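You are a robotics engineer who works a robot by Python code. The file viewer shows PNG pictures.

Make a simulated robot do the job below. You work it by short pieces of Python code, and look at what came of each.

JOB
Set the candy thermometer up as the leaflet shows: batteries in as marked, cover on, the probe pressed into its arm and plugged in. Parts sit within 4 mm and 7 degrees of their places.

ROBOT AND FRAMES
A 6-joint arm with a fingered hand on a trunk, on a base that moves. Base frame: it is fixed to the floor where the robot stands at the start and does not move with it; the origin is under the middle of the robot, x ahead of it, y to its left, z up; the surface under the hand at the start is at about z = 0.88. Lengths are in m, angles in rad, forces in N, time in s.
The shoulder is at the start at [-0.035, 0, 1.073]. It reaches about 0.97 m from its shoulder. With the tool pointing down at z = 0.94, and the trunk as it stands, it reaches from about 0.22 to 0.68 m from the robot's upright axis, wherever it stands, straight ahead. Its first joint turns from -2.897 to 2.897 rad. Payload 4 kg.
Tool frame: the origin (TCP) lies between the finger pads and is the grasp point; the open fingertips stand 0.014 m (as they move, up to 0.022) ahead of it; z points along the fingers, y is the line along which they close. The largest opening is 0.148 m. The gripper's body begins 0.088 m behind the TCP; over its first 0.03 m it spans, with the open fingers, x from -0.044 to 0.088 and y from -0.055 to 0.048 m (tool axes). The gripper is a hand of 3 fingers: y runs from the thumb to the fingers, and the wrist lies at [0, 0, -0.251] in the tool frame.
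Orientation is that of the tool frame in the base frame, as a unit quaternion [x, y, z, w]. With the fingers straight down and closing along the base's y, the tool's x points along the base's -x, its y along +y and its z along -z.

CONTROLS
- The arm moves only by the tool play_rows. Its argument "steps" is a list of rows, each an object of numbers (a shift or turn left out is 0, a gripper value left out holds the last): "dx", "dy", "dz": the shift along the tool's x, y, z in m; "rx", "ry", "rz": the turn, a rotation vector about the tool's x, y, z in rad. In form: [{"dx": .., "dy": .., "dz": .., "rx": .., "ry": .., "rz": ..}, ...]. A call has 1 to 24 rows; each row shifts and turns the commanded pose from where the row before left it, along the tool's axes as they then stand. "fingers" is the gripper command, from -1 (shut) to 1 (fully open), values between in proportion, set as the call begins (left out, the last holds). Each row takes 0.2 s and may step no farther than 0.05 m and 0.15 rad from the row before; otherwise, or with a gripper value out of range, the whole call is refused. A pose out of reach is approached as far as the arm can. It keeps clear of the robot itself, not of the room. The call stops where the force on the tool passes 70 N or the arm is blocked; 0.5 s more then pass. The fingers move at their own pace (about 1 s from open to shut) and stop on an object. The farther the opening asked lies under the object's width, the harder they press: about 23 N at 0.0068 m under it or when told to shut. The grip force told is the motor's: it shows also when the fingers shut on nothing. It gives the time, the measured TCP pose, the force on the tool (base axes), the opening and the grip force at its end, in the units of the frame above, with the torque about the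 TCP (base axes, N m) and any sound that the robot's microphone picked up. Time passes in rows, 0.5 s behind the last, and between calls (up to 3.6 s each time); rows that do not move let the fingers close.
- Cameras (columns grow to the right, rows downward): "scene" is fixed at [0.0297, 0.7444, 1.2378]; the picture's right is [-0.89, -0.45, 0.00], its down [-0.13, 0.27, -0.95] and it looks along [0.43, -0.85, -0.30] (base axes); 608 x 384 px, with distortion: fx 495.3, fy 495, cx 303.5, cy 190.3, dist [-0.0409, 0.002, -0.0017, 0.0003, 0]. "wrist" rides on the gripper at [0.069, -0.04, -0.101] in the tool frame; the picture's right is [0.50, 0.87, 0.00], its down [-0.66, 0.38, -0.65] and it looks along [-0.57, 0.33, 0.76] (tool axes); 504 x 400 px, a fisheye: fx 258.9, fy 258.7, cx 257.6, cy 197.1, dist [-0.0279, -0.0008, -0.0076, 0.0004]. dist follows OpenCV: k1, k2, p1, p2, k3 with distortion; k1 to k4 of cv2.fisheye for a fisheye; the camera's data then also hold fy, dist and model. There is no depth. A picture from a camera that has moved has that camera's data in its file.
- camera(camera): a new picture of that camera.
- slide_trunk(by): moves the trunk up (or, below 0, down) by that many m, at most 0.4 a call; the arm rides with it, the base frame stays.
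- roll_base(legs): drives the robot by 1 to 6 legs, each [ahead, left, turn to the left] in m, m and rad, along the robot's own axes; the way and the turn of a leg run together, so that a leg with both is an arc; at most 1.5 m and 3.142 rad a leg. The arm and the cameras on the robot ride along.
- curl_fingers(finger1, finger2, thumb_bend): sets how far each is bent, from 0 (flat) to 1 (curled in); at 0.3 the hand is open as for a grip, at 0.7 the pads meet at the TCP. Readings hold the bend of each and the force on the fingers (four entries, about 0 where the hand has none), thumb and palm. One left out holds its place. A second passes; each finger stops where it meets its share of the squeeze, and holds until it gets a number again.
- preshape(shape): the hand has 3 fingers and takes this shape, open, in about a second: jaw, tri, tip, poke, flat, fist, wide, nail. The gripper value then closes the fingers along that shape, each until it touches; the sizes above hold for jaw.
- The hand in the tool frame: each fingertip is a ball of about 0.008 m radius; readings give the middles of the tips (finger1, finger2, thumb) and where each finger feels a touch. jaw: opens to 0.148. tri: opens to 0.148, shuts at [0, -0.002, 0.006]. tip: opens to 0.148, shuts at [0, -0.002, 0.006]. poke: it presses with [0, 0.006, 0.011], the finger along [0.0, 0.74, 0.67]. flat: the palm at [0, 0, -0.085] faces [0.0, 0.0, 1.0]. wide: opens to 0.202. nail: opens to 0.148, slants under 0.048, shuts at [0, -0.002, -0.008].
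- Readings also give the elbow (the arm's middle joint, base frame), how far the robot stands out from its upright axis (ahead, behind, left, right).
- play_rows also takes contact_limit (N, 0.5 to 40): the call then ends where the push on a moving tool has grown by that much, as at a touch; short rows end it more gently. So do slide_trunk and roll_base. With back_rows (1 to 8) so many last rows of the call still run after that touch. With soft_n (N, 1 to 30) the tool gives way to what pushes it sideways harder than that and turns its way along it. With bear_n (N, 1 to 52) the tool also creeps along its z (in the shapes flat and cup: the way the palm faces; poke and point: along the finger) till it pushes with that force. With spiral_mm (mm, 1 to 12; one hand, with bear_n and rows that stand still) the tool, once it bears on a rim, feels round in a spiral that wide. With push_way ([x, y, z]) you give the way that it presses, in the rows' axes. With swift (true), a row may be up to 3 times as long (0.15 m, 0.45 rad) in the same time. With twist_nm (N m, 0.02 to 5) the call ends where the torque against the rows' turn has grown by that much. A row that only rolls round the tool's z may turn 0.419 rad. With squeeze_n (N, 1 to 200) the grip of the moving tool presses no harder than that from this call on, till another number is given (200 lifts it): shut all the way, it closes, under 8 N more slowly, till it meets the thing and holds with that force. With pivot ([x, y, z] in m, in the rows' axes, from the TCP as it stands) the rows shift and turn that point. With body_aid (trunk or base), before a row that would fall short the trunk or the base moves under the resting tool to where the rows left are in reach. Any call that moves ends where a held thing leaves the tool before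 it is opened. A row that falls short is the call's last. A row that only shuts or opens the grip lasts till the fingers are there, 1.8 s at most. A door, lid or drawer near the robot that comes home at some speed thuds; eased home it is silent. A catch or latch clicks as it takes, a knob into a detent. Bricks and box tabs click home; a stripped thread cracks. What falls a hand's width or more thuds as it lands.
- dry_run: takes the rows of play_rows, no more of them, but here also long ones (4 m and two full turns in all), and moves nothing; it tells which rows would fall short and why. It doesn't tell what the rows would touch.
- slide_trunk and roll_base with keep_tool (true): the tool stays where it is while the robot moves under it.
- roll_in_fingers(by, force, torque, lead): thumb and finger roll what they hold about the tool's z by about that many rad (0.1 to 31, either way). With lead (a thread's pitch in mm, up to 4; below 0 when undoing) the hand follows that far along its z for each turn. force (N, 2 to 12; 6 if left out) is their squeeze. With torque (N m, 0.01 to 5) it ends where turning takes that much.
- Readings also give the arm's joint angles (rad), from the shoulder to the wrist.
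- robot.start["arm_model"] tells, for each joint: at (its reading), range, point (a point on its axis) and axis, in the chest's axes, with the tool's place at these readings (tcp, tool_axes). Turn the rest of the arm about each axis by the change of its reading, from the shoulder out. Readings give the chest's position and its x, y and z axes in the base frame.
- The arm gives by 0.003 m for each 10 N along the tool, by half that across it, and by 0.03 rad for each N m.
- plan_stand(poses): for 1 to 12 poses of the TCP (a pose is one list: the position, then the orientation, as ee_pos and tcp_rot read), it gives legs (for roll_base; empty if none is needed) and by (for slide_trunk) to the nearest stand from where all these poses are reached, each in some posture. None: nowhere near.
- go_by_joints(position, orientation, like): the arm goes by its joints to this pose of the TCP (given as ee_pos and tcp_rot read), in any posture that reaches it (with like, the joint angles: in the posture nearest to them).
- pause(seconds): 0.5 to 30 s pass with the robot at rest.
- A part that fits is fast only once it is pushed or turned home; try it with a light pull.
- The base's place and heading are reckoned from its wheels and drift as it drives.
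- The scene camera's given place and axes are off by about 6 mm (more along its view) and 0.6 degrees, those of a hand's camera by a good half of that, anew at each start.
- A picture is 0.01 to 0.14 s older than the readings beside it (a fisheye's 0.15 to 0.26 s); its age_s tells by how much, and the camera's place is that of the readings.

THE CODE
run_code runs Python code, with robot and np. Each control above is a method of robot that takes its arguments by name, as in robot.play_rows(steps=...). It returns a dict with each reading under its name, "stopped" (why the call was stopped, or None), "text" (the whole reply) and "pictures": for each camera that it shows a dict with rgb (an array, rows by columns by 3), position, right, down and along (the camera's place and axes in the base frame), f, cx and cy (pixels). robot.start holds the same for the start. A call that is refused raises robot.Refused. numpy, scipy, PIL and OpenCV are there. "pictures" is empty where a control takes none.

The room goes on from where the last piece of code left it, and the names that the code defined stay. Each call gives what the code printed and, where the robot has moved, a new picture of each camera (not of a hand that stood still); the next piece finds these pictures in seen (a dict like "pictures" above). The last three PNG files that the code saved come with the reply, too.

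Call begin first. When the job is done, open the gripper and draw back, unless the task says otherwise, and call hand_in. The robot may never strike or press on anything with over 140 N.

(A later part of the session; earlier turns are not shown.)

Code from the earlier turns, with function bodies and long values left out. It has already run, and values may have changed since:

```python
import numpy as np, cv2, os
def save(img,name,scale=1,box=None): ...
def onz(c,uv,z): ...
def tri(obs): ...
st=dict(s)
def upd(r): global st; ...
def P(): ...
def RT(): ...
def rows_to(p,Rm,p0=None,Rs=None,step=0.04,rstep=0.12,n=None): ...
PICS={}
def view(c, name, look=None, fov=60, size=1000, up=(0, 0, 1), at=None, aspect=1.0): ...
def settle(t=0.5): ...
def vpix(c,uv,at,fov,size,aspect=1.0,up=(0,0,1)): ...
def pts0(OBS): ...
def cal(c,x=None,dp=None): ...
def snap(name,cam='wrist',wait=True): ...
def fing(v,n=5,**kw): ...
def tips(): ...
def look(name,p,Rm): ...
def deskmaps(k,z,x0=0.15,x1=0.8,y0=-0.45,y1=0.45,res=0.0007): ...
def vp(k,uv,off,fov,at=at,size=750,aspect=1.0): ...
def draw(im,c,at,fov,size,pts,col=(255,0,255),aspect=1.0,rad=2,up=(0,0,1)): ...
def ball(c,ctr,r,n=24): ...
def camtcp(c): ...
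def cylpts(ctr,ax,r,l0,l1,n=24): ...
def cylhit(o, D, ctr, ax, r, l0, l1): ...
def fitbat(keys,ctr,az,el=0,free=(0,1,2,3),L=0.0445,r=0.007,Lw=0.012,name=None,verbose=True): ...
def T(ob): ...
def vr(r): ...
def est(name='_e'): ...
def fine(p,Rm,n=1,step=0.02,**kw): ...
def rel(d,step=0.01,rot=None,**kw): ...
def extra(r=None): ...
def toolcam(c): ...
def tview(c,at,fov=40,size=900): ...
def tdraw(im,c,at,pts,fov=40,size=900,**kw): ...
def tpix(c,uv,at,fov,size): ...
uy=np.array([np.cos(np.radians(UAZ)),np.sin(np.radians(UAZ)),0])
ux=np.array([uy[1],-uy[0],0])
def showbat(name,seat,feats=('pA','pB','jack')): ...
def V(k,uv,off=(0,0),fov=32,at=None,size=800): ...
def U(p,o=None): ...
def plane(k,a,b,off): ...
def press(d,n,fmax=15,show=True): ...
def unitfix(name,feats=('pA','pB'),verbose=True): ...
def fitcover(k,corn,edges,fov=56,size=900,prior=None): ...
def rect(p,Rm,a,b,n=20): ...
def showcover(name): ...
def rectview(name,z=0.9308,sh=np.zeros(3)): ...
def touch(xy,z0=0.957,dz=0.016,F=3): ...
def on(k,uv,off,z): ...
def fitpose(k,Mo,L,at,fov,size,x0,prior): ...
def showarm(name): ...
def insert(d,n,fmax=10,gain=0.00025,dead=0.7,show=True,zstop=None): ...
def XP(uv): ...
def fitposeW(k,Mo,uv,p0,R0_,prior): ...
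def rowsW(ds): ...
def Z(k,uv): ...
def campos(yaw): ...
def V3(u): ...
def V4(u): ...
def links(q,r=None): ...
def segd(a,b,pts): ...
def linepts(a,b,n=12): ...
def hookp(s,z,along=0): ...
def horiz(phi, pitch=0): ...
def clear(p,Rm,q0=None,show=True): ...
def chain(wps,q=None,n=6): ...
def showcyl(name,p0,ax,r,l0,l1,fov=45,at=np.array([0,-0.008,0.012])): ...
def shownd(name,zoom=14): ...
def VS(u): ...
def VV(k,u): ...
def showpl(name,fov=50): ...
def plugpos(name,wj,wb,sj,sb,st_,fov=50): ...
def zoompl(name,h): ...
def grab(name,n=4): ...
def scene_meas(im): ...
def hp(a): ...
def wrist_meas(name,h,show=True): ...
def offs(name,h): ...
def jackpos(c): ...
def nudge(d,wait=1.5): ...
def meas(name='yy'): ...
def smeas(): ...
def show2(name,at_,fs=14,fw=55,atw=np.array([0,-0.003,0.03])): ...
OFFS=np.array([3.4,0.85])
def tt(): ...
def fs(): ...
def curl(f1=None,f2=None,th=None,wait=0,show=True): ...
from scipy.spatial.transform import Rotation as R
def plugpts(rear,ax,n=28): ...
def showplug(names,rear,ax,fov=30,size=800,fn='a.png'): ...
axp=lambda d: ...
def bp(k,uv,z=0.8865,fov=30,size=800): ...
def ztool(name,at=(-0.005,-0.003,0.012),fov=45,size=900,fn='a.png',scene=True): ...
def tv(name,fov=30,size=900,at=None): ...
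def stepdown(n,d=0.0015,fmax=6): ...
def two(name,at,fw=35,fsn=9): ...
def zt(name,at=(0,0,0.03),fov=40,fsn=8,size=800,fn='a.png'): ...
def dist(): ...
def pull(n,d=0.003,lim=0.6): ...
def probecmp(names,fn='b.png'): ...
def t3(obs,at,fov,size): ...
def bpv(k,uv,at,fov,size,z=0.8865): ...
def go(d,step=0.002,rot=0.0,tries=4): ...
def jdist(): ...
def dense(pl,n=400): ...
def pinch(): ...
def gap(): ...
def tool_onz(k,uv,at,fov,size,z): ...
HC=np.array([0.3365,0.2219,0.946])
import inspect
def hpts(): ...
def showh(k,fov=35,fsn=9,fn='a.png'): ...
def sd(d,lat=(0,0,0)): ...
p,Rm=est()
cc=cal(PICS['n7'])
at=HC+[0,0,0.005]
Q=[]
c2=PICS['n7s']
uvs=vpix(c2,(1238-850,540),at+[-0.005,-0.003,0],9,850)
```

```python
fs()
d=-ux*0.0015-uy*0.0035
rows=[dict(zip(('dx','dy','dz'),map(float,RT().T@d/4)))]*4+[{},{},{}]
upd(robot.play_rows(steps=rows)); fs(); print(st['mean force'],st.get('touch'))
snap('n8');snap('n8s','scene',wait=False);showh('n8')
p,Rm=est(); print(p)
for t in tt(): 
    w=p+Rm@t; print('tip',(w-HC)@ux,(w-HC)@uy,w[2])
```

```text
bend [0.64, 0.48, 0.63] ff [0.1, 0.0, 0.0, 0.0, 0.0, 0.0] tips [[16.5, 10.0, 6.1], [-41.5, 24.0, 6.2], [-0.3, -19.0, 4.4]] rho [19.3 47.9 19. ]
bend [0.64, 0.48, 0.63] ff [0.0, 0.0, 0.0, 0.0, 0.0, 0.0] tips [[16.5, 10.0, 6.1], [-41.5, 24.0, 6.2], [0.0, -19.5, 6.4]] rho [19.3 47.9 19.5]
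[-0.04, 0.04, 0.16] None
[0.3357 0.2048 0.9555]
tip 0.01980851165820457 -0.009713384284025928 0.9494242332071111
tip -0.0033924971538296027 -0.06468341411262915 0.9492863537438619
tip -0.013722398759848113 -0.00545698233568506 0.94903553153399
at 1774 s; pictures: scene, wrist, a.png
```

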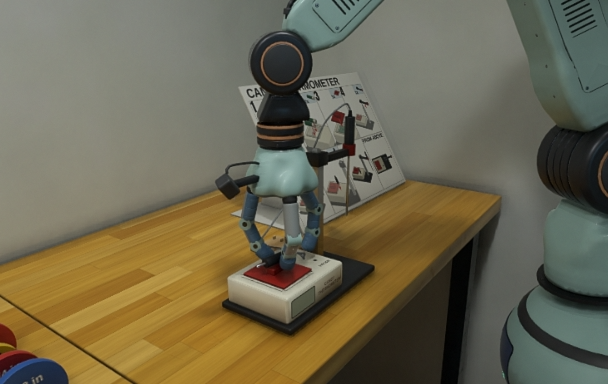

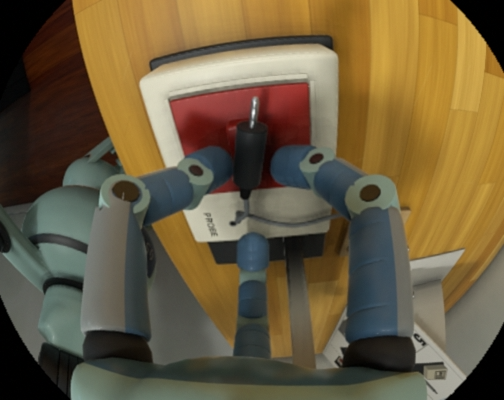

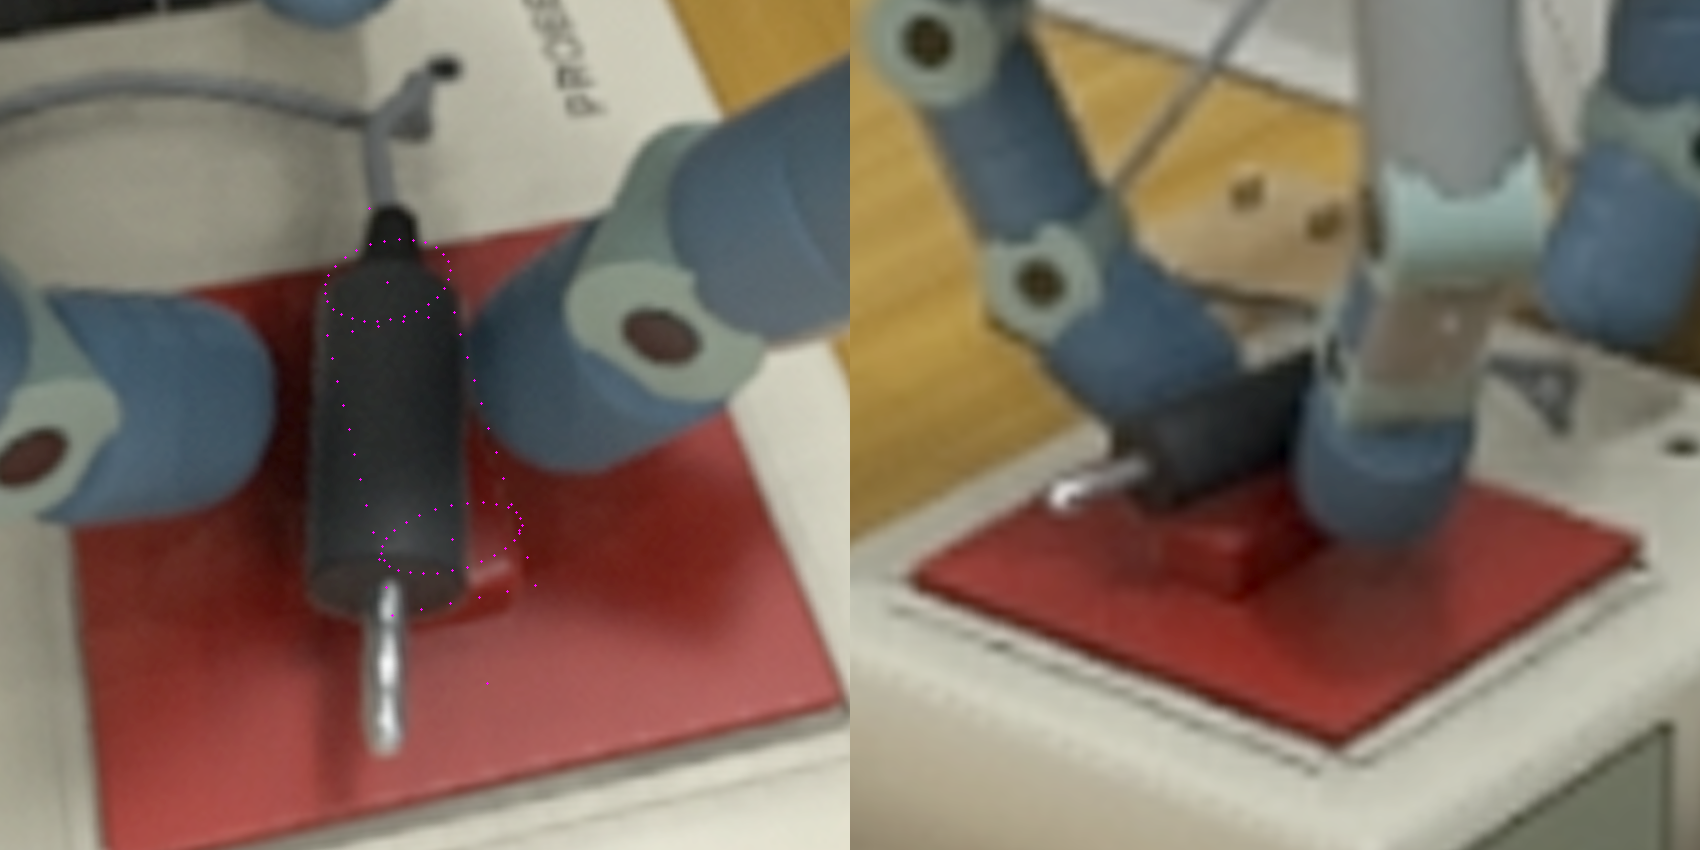

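```python
def rr(d,n=4,w=3):
    rows=[dict(zip(('dx','dy','dz'),map(float,RT().T@np.array(d)/n)))]*n+[{}]*w
    upd(robot.play_rows(steps=rows))
    if st['stopped']: print('STOP',st['stopped'])
rr(-ux*0.0023+[0,0,0.0007]); fs()
curl(f1=0.655,th=0.655,wait=0.6); print(st['mean force'],gap(),st.get('touch'))
curl(f1=0.665,th=0.665,wait=0.6); print(st['mean force'],gap(),st.get('touch'))
snap('n9');snap('n9s','scene',wait=False);showh('n9')
p,Rm=est(); print(p)
for t in tt(): 
    w=p+Rm@t; print('tip',(w-HC)@ux,(w-HC)@uy,w[2])
```

```text
bend [0.64, 0.48, 0.63] ff [0.1, 0.0, 0.0, 0.0, 0.1, 0.1] tips [[16.5, 10.0, 6.1], [-41.5, 24.0, 6.2], [-0.1, -18.6, 6.2]] rho [19.3 47.9 18.6]
bend [0.65, 0.48, 0.64] ff [0.0, 0.0, 0.0, 0.0, 0.0, 0.1] tips [[14.6, 9.1, 5.7], [-41.5, 24.0, 6.2], [0.5, -17.8, 6.2]] rho [17.2 47.9 17.8]
[0.2, -0.16, -0.13] 30.375483535245984 None
bend [0.66, 0.48, 0.67] ff [2.1, 0.1, 0.0, 0.0, 2.0, 0.0] tips [[14.0, 8.8, 6.5], [-41.5, 24.0, 6.2], [-0.5, -14.8, 5.6]] rho [16.5 47.9 14.8]
[-0.19, 0.18, -0.19] 27.71317376267107 [[0.0106, 0.0023, 0.0052], None, [0.0026, -0.009, 0.0057]]
[0.3342 0.2068 0.9566]
tip 0.015572183449791395 -0.009236701617206017 0.9501903750078335
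tip -0.005160008005516388 -0.06291619744787619 0.9504510756513428
tip -0.012029322393350379 -0.00688663221280225 0.950999107958502
at 1779 s; pictures: scene, wrist, a.png
```

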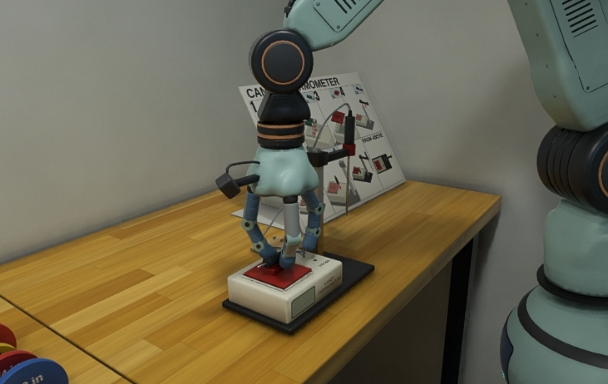

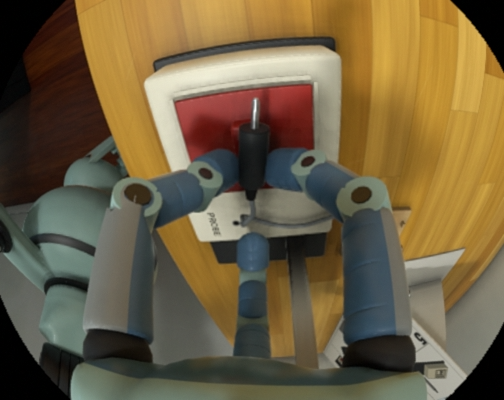

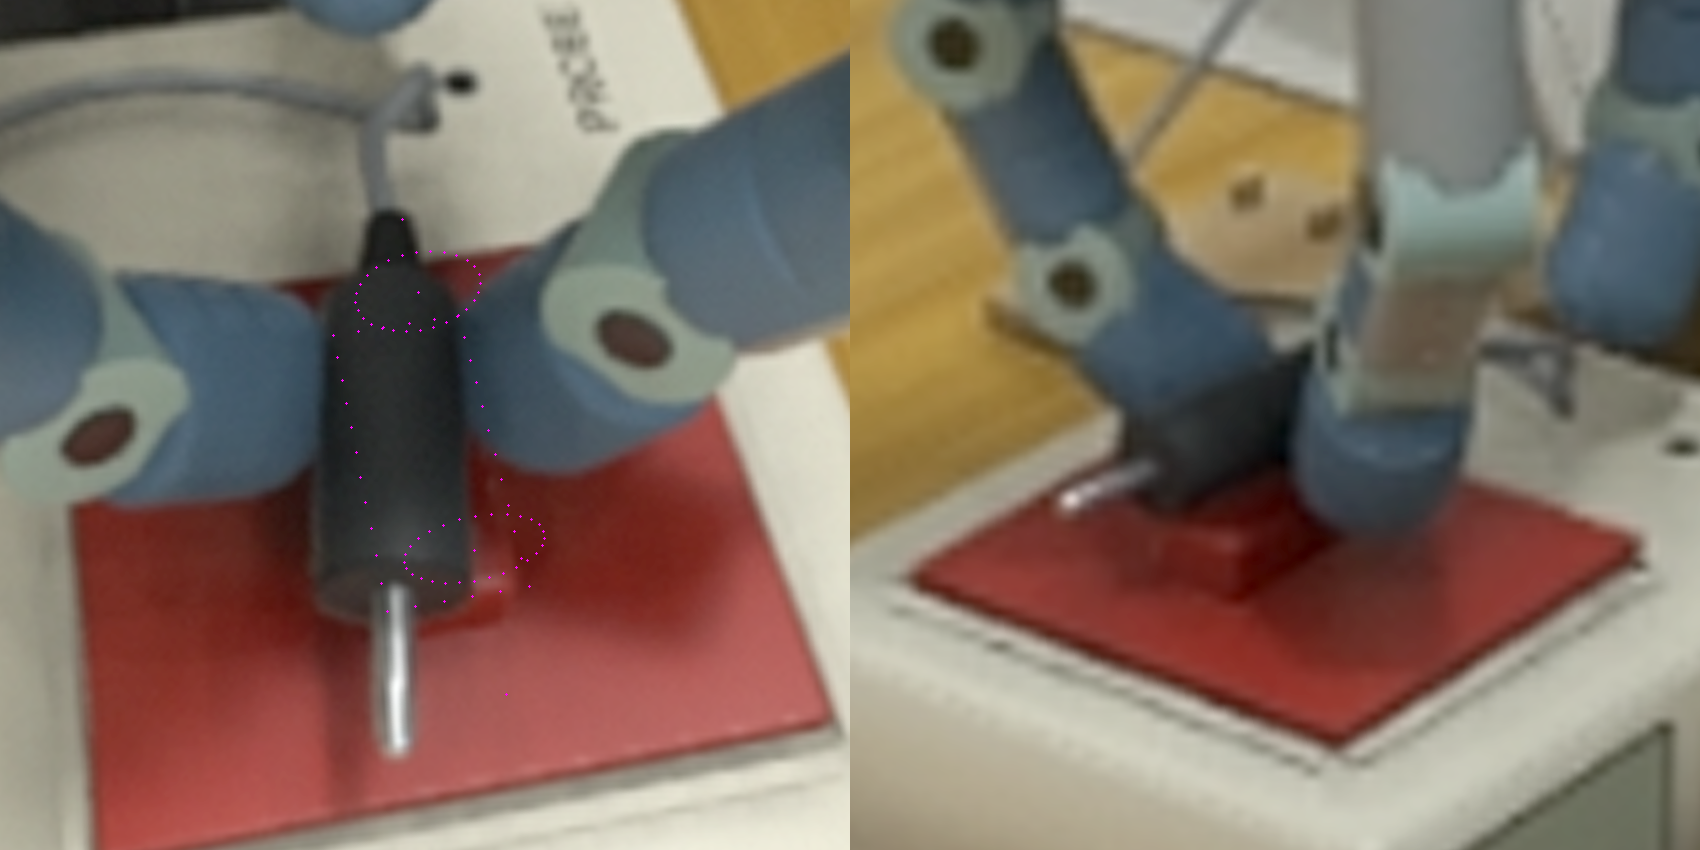

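```python
rr([0,0,0.008],n=8); fs(); print(gap(),st.get('touch'))
snap('n10');snap('n10s','scene',wait=False);showh('n10')
```

```text
bend [0.66, 0.48, 0.67] ff [2.1, 0.1, 0.1, 0.0, 2.2, 0.0] tips [[14.0, 8.8, 6.5], [-41.5, 24.0, 6.2], [-0.5, -14.8, 5.6]] rho [16.5 47.9 14.8]
27.71317376267107 [[0.0115, 0.0028, 0.005], None, [0.0029, -0.0089, 0.0057]]
at 1782 s; pictures: scene, wrist, a.png
```

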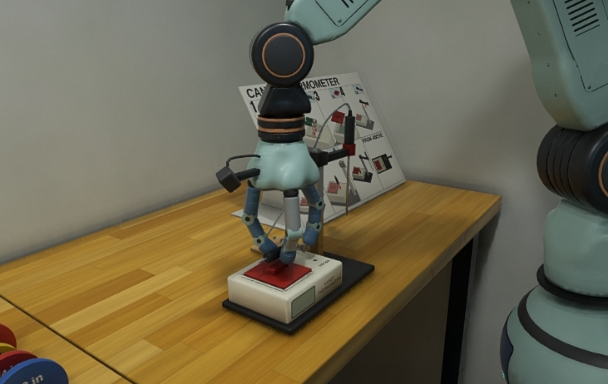

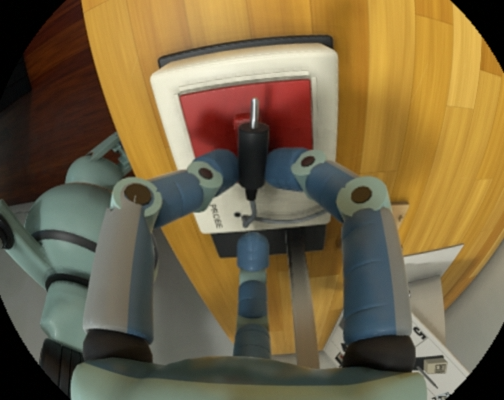

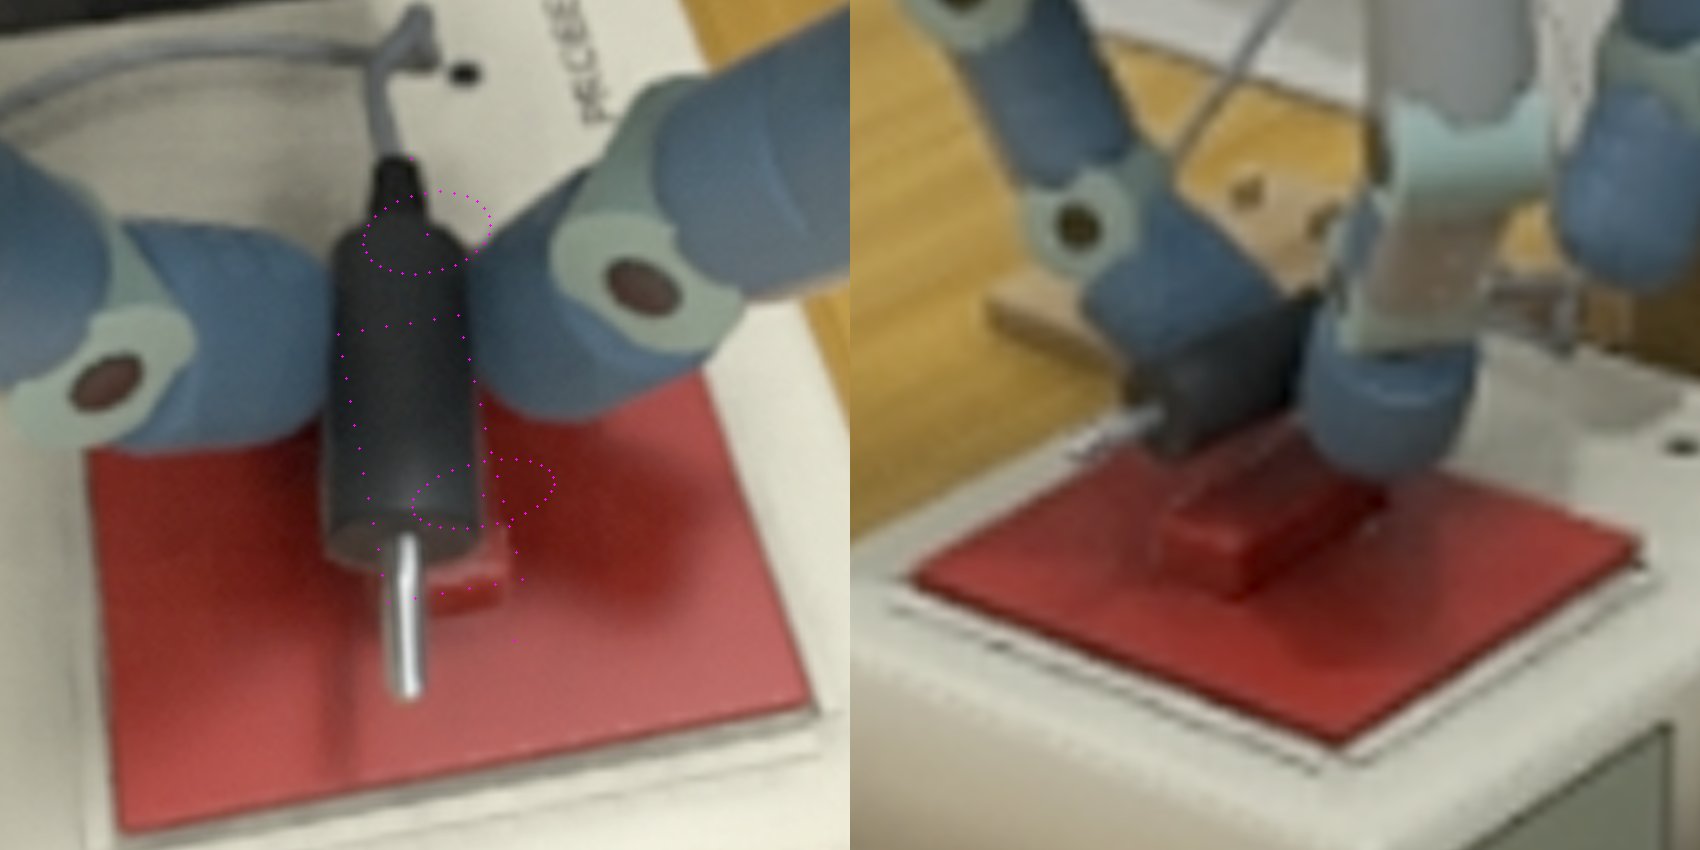

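```python
curl(f1=0.67,th=0.67,wait=0.6); print(gap(),st.get('touch'))
rr([0,0,0.012],n=8); fs()
out=zt('m0',at=(0.012,-0.006,0.008),fov=40,fsn=10,size=850,fn='a.png')
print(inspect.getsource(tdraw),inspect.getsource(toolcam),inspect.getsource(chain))
```

```text
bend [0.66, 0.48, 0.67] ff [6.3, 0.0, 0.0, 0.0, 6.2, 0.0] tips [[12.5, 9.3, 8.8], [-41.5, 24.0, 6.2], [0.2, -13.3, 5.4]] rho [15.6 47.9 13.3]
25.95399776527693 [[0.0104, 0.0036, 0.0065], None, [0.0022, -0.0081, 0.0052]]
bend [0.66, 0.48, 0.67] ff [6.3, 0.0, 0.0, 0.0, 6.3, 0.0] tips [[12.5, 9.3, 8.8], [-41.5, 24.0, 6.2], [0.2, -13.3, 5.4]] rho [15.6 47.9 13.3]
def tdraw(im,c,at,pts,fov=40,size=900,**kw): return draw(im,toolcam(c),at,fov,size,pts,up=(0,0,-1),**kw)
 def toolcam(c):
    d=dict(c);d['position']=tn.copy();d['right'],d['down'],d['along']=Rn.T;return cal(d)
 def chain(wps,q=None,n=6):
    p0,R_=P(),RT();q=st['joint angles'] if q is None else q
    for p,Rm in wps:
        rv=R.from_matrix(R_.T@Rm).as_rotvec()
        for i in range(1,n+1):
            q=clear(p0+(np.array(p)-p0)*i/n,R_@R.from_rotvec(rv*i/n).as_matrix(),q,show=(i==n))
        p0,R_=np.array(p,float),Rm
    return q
at 1786 s; pictures: scene, wrist, _v.png, a.png
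```

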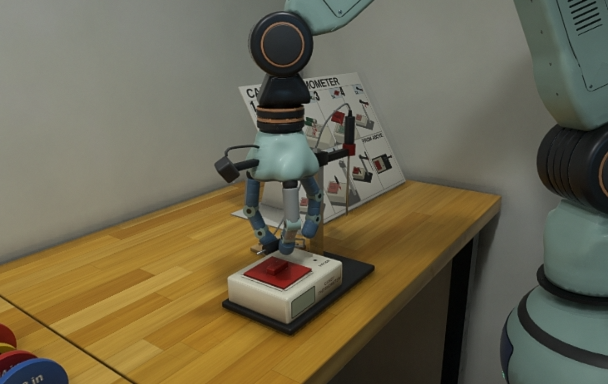

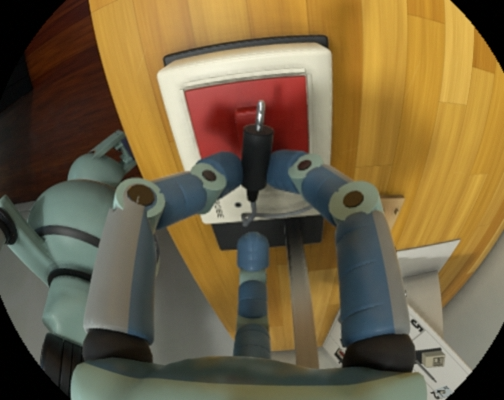

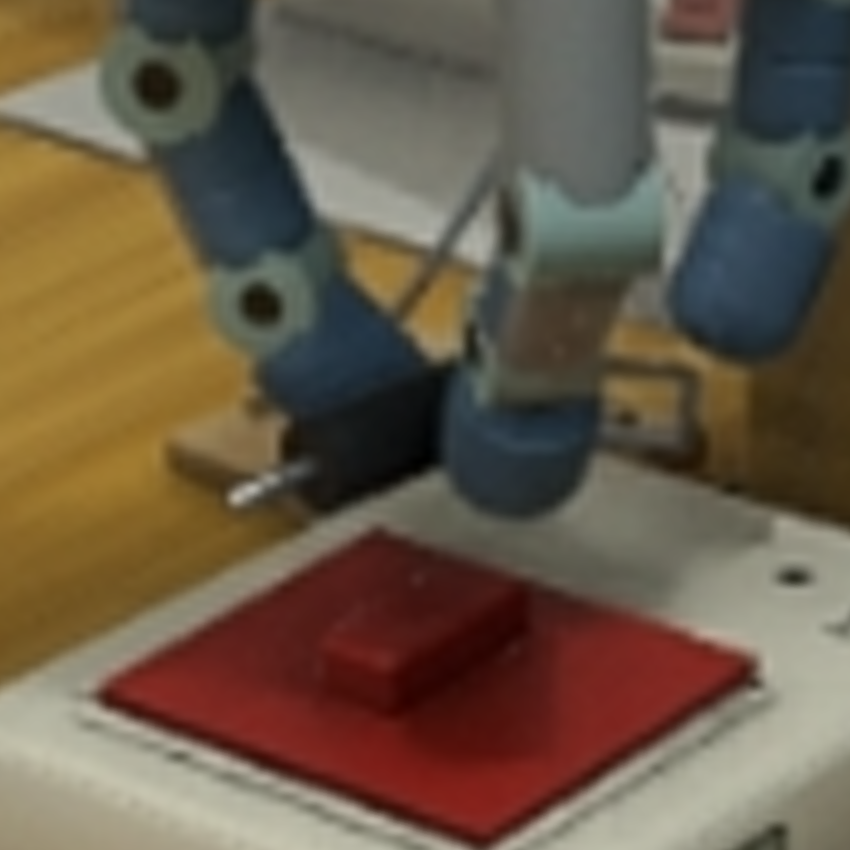

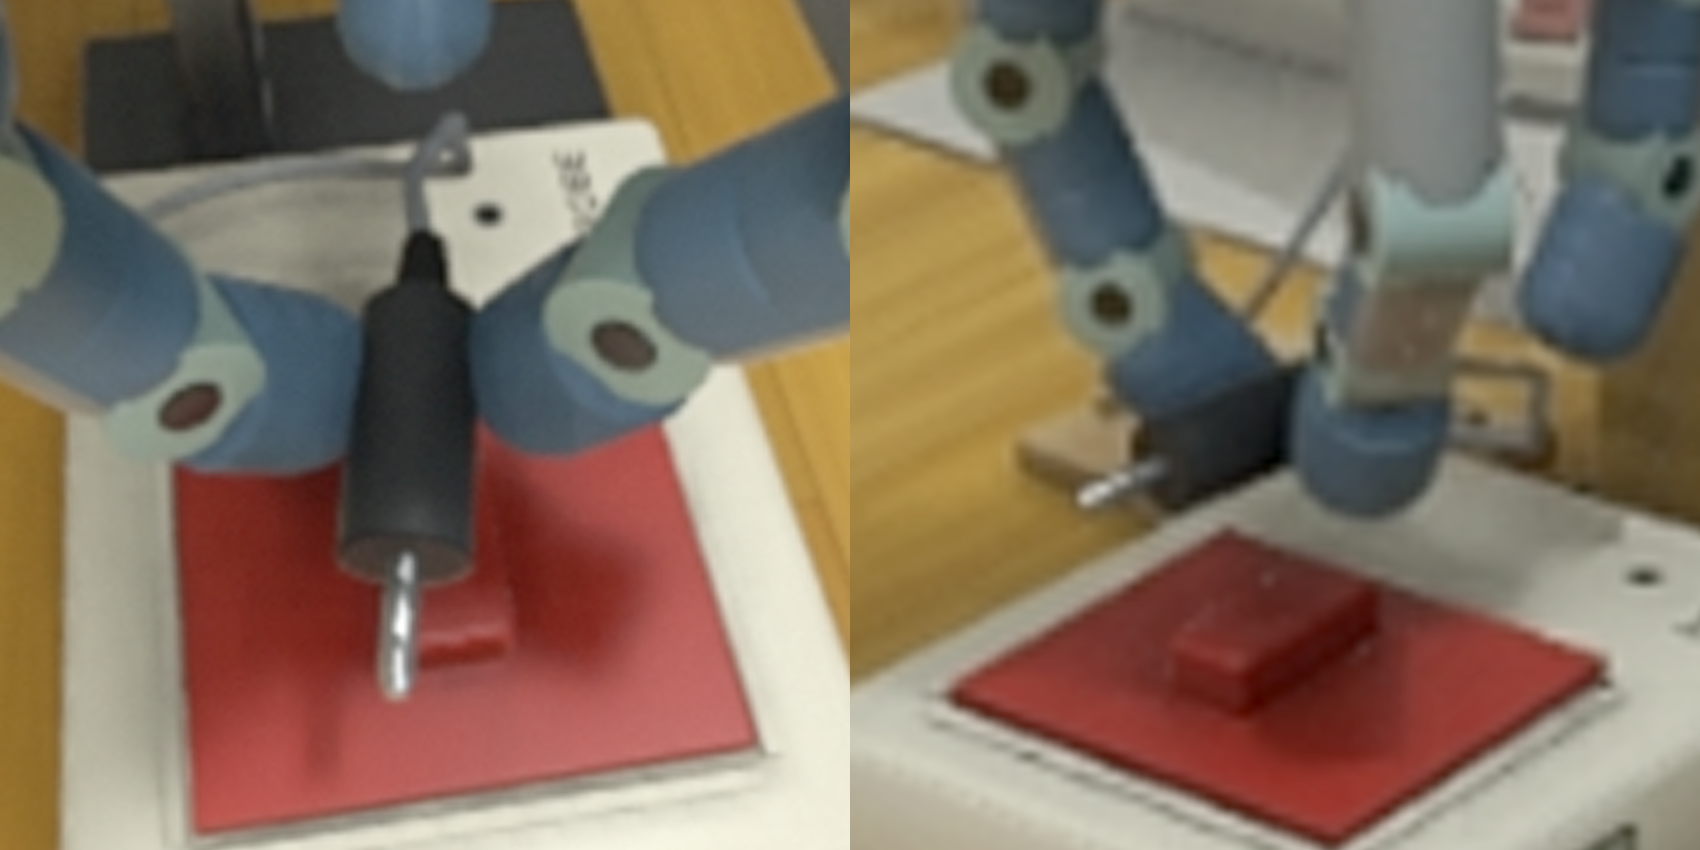

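```python
at=(0.012,-0.006,0.008)
for z in (0.0062,0.008):
    Q=[tool_onz('m0',uv,at,40,850,z) for uv in [(424,232),(406,553),(395,696)]]
    print(np.array(Q)*1000, np.linalg.norm(Q[0]-Q[2]))
c=cal(PICS['m0']); c2=PICS['m0s']
atw=c2['tcp']+c2['Rt']@np.array(at)+[-0.005,-0.003,0]
uvs=vpix(c2,(1080-850,500),atw,10,850)
tipw,res=tri([(c,tpix(PICS['m0'],(395,696),np.array(at),40,850)),(c2,np.array(uvs)-np.array(OFFS))]); print(tipw,res)
p,Rm=camtcp(PICS['m0']); print(Rm.T@(tipw-p)*1000, pinch()*1000)
# handle corners in this picture
for uv in [(510,627),(505,660)]:
    for z in (0.9445,0.936):
        q=onz(c,tpix(PICS['m0'],uv,np.array(at),40,850),z); print(uv,z,(q-HC)@ux,(q-HC)@uy)
```

```text
[[-11.0233   6.2889   6.2   ]
 [ 27.2677 -11.9153   6.2   ]
 [ 40.7126 -18.0003   6.2   ]] 0.057153822534530004
[[-12.4421   7.0402   8.    ]
 [ 26.5033 -11.4751   8.    ]
 [ 40.178  -17.6641   8.    ]] 0.05813075791122355
[0.3499 0.2476 0.9683] [array([ 0.6, -0.9]), array([ 0.3, -0.1])]
[ 40.201  -17.3671   9.5446] [ 6.35 -2.    7.1 ]
(510, 627) 0.9445 -0.0066838317839618385 0.012389342263495192
(510, 627) 0.936 -0.007840231298209493 0.009021662008603092
(505, 660) 0.9445 -0.0053071246734669635 0.016415202374477963
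(505, 660) 0.936 -0.006375247585744326 0.0133056665338162
at 1786 s; pictures: none, as the robot has not moved
```

```python
ims=[]
for k in ['n0','n1']:
    c=cal(PICS[k]); at=HC-uy*0.01
    im=np.ascontiguousarray(np.array(view(c,None,at=at,fov=30,size=800))); im=(255*(im/255.)**0.7).astype(np.uint8)
    draw(im,c,at,30,800,hpts()-[0,0,0.0015],rad=1); ims.append(im)
save(np.hstack(ims),'a.png')
c2=PICS['m0s']; at=HC+[-0.005,-0.003,0]
im=np.ascontiguousarray(np.array(view(c2,None,at=at,fov=8,size=1000))); im=(255*(im/255.)**0.6).astype(np.uint8)
c2o=dict(c2); c2o['cx']=c2['cx']+OFFS[0]; c2o['cy']=c2['cy']+OFFS[1]
im=np.ascontiguousarray(np.array(view(c2o,None,at=HC,fov=8,size=1000))); im=(255*(im/255.)**0.6).astype(np.uint8)
draw(im,c2o,HC,8,1000,hpts()-[0,0,0.0015],rad=1); draw(im,c2o,HC,8,1000,hpts()-[0,0,0.0095],rad=1)
save(im,'b.png')
```

```text
at 1786 s; pictures: a.png, b.png
```

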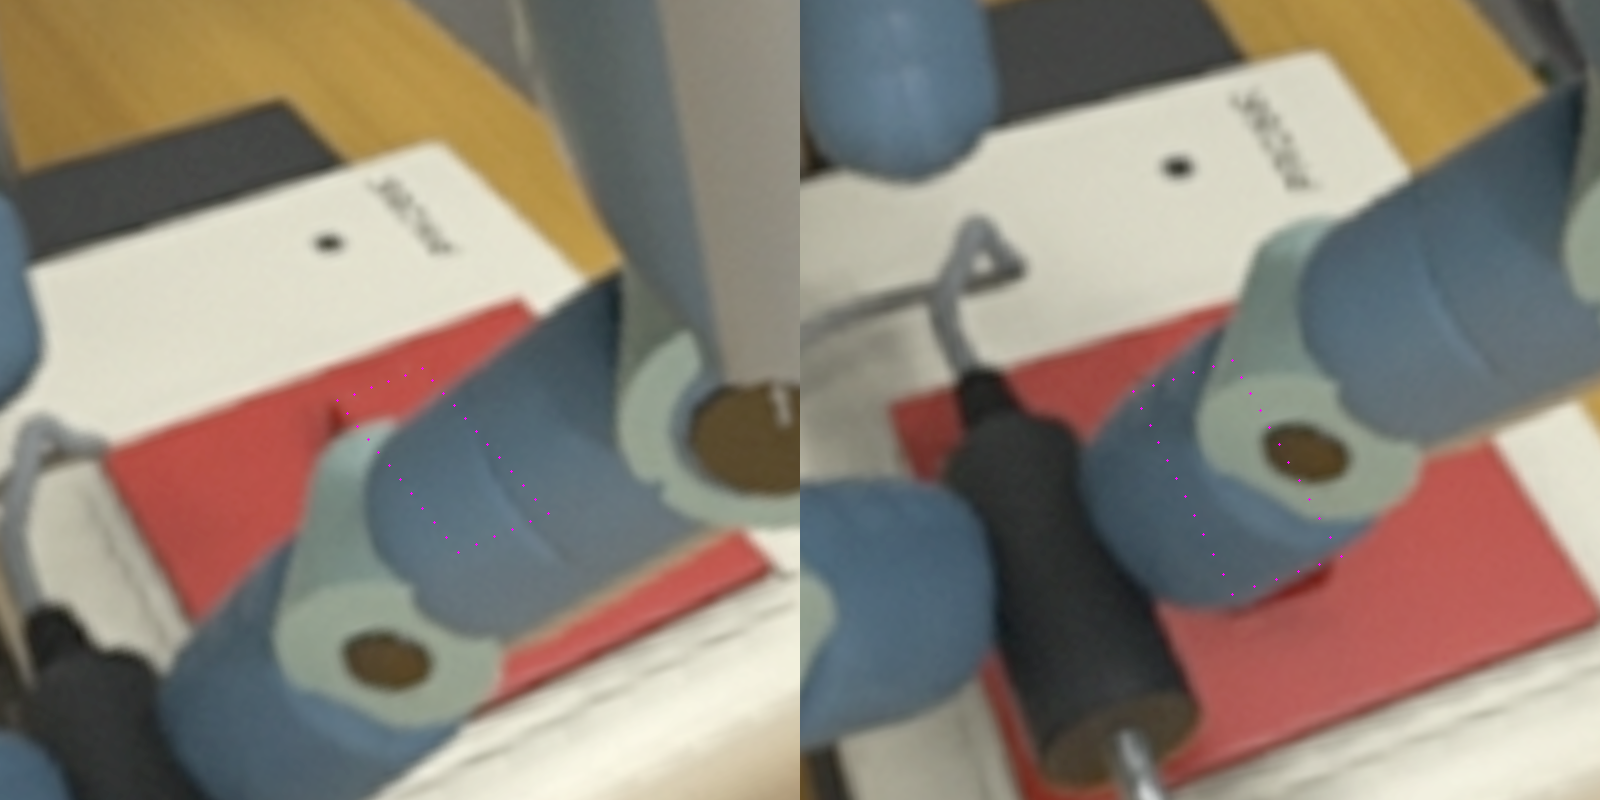

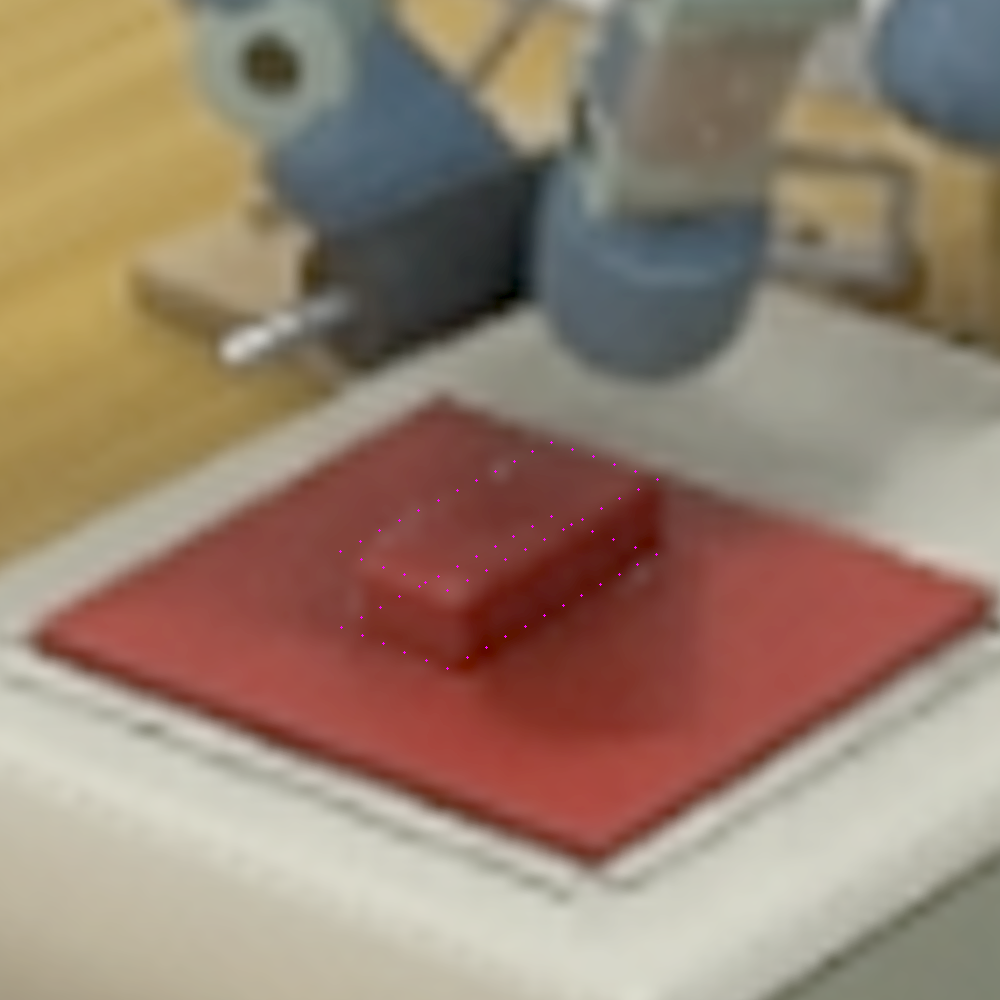

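```python
t=tt(); pT=(t[0]+t[2])/2; uT=(t[0]-t[2]); uT/=np.linalg.norm(uT)
tipT=np.array([0.0402,-0.0175,0.0085]); a0=tipT-pT; Lp=np.linalg.norm(a0); a0-=uT*(a0@uT); a0/=np.linalg.norm(a0); d0=np.cross(a0,uT)
print(uT,a0,d0,Lp)
ez=np.array([0,0,1.])
def Rphi(phi):
    f=np.radians(phi); A=uy*np.cos(f)-ez*np.sin(f); D=-ez*np.cos(f)-uy*np.sin(f)
    W=np.array([A,ux,D]).T; T=np.array([a0,uT,d0]).T
    assert np.linalg.det(W)*np.linalg.det(T)>0
    return W@T.T
Cc=np.array([HC[0],HC[1],0.938])-uy*0.0165
def pose(thw,phi,off=(0,0,0)):
    f=np.radians(thw); pw=Cc+np.array(off)-Lp*(uy*np.cos(f)-ez*np.sin(f)); Rm=Rphi(phi)
    return pw-Rm@pT,Rm
print(np.degrees(R.from_matrix(RT().T@Rphi(0)).as_rotvec()))
pre=pose(32,32,-uy*0.006+ez*0.02)
print(pre[0],P())
chain([pre,pose(32,32),pose(60,32),pose(85,32),pose(90,0)])
```

```text
[0.4739 0.8708 0.131 ] [ 0.8762 -0.4811  0.0281] [-0.0875 -0.1015  0.991 ] 0.037256308190694365
[-5.3288  5.3616 -7.765 ]
[0.3253 0.1667 0.987 ] [0.334  0.2064 0.9774]
[0.325 0.167 0.987] q [-0.74  0.25  0.    1.93 -0.57  1.26  1.67] err 0.0 elbow [0.12 0.09 1.4 ] {'stand': [0.299, 0.298, 0.243, 0.131], 'leaf': [0.489, 0.473, 0.416, 0.306]}
[0.326 0.173 0.967] q [-0.75  0.3   0.    1.93 -0.57  1.22  1.7 ] err 0.0 elbow [0.13 0.1  1.4 ] {'stand': [0.293, 0.293, 0.237, 0.137], 'leaf': [0.489, 0.467, 0.414, 0.304]}
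[0.328 0.185 0.979] q [-0.77  0.3   0.    1.88 -0.56  1.27  1.69] err 0.0 elbow [0.13 0.1  1.4 ] {'stand': [0.294, 0.3, 0.253, 0.149], 'leaf': [0.489, 0.472, 0.427, 0.318]}
[0.331 0.201 0.984] q [-0.79  0.32  0.    1.83 -0.55  1.3   1.69] err 0.0 elbow [0.13 0.11 1.39] {'stand': [0.293, 0.305, 0.266, 0.164], 'leaf': [0.489, 0.476, 0.439, 0.331]}
[0.331 0.199 0.982] q [-0.58  0.03  0.    2.13 -0.24  0.74  1.4 ] err 0.0 elbow [0.07 0.03 1.43] {'stand': [0.324, 0.305, 0.194, 0.112], 'leaf': [0.489, 0.49, 0.364, 0.295]}
at 1786 s; pictures: none, as the robot has not moved
```

```python
def goto(p,Rm,step=0.003,rstep=0.03,tries=4,use_est=True):
    for i in range(tries):
        p0,Rs=est() if use_est else (P(),RT())
        rows=rows_to(p,Rm,p0,Rs,step=step,rstep=rstep)
        for k in range(0,len(rows),24):
            upd(robot.play_rows(steps=rows[k:k+24]))
            if st['stopped']: break
        if not st['stopped']: break
        print('stop:',st['stopped'],st['finger forces'])
        if 'left the tool' not in st['stopped']: break
    settle(); p0,Rs=est()
    print('est',p0,'err',((p0-p)*1000).round(1),'rot',np.degrees(R.from_matrix(Rs@Rm.T).as_rotvec()).round(1),'F',st['mean force'],'gap %.1f'%gap(),st['finger forces'])
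Cc=np.array([HC[0],HC[1],0.938])-uy*0.0165-ux*0.0015
goto(*pose(32,32,-uy*0.006+ez*0.02))
out=zt('m1',at=(0.022,-0.010,0.008),fov=50,fsn=14,size=850,fn='a.png')
```

```text
est [0.3232 0.1662 0.9872] err [-0.6 -0.8  0.2] rot [ 0.1 -0.   0.5] F [0.16, -0.04, 0.03] gap 26.0 [6.2, 0.0, 0.0, 0.0, 6.3, 0.0]
at 1791 s; pictures: scene, wrist, _v.png, a.png
```

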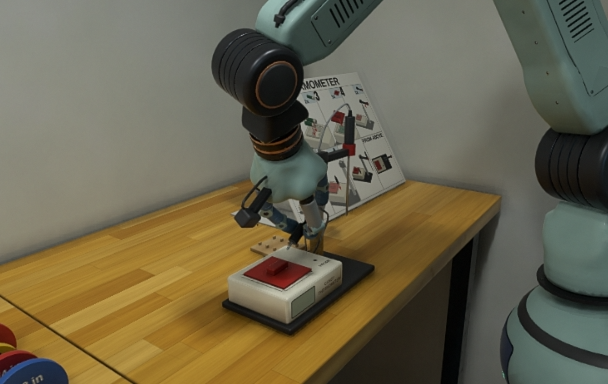

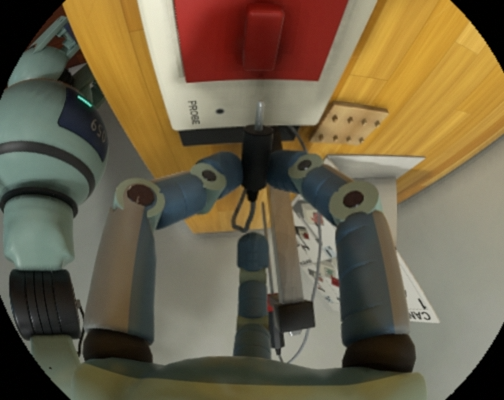

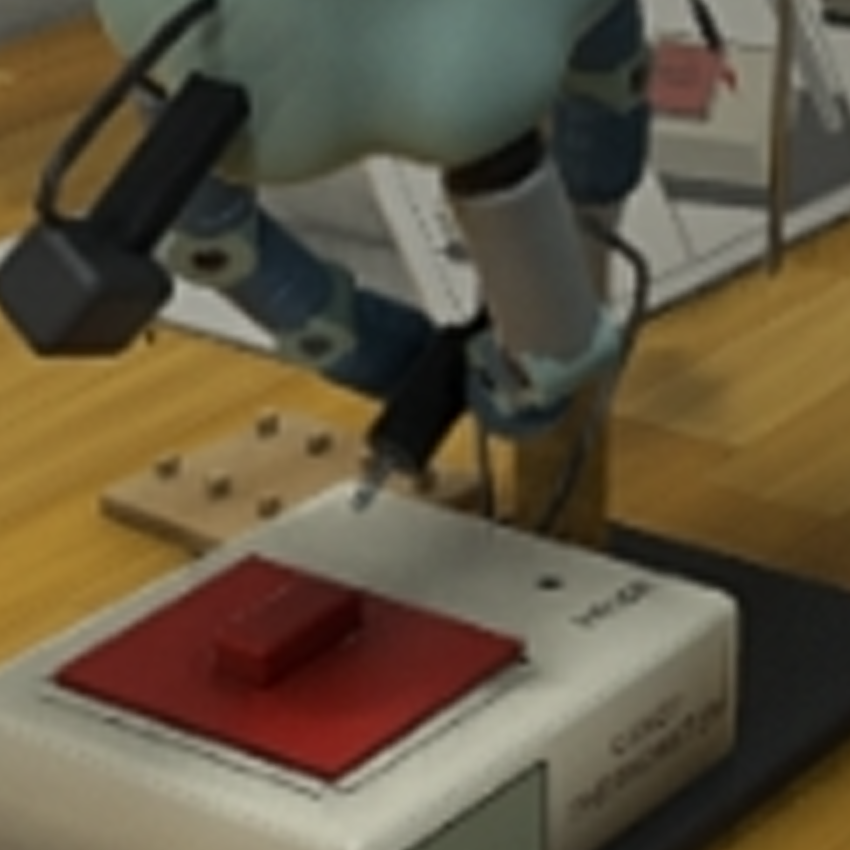

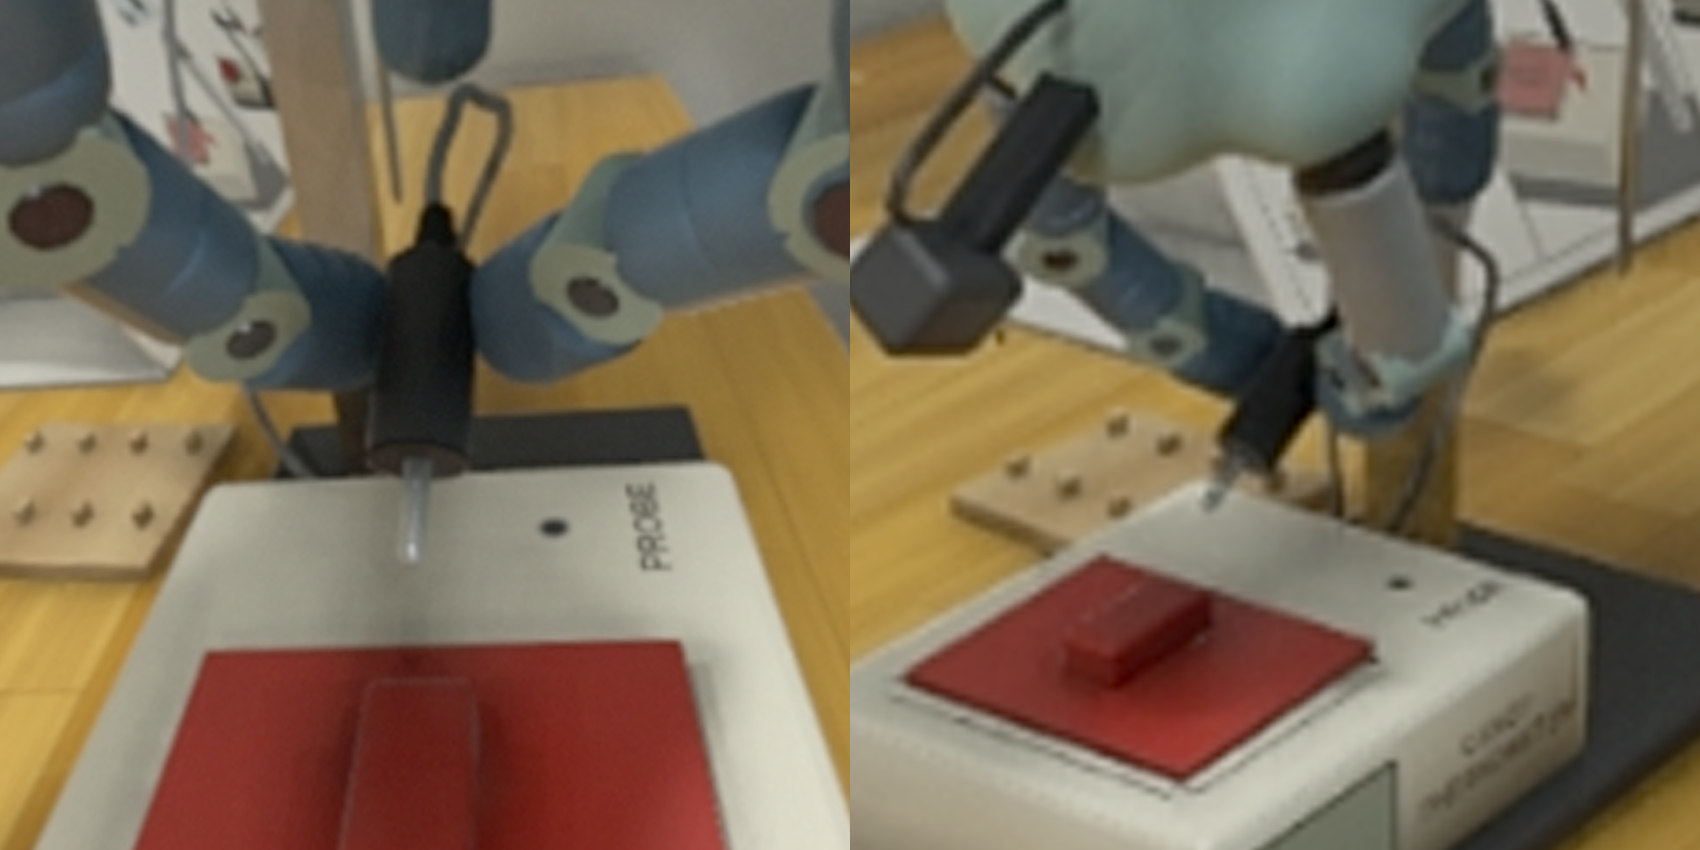

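```python
def tz(k,uvw,uvs,at,fov,fsn,size=850):
    c=cal(PICS[k]); c2=PICS[k+'s']; at=np.array(at)
    atw=c2['tcp']+c2['Rt']@at+[-0.005,-0.003,0]
    u2=vpix(c2,(uvs[0]-size,uvs[1]),atw,fsn,size)
    return tri([(c,tpix(PICS[k],uvw,at,fov,size)),(c2,np.array(u2)-np.array(OFFS))])
def hrel(q): return np.round([(q-HC)@ux*1000,(q-HC)@uy*1000,q[2]*1000],1)
A=(0.022,-0.010,0.008)
q,res=tz('m1',(411,560),(1208,508),A,50,14); print('pin',hrel(q),res)
q,res=tz('m1',(470,682),(1209,592),A,50,14); print('corner',hrel(q),res)
c=cal(PICS['m1'])
for uv in [(370,683),(470,682)]: print(hrel(onz(c,tpix(PICS['m1'],uv,np.array(A),50,850),0.9435)))
p,Rm=est(); print('pin model',hrel(p+Rm@tipT))
goto(*pose(32,32,-uy*0.005+ez*0.002),step=0.002)
out=zt('m2',at=A,fov=50,fsn=14,size=850,fn='a.png')
p,Rm=est(); print('pin model',hrel(p+Rm@tipT))
```

```text
pin [  0.3 -24.7 957.6] [array([ 0.1, -0.3]), array([ 0.1, -0.1])]
corner [ -6.3 -16.5 944.3] [array([ 0.3, -0.5]), array([ 0.1, -0.1])]
[  6.6 -17.7 943.5]
[ -6.3 -17.6 943.5]
pin model [  0.3 -23.3 958.3]
est [0.3253 0.1662 0.9679] err [ 1.3 -1.8 -1.1] rot [ 0.1  0.  -0. ] F [0.22, -0.07, -0.47] gap 26.0 [6.2, 0.1, 0.0, 0.0, 6.2, 0.1]
pin model [  2.8 -23.1 939. ]
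at 1794 s; pictures: scene, wrist, _v.png, a.png
```

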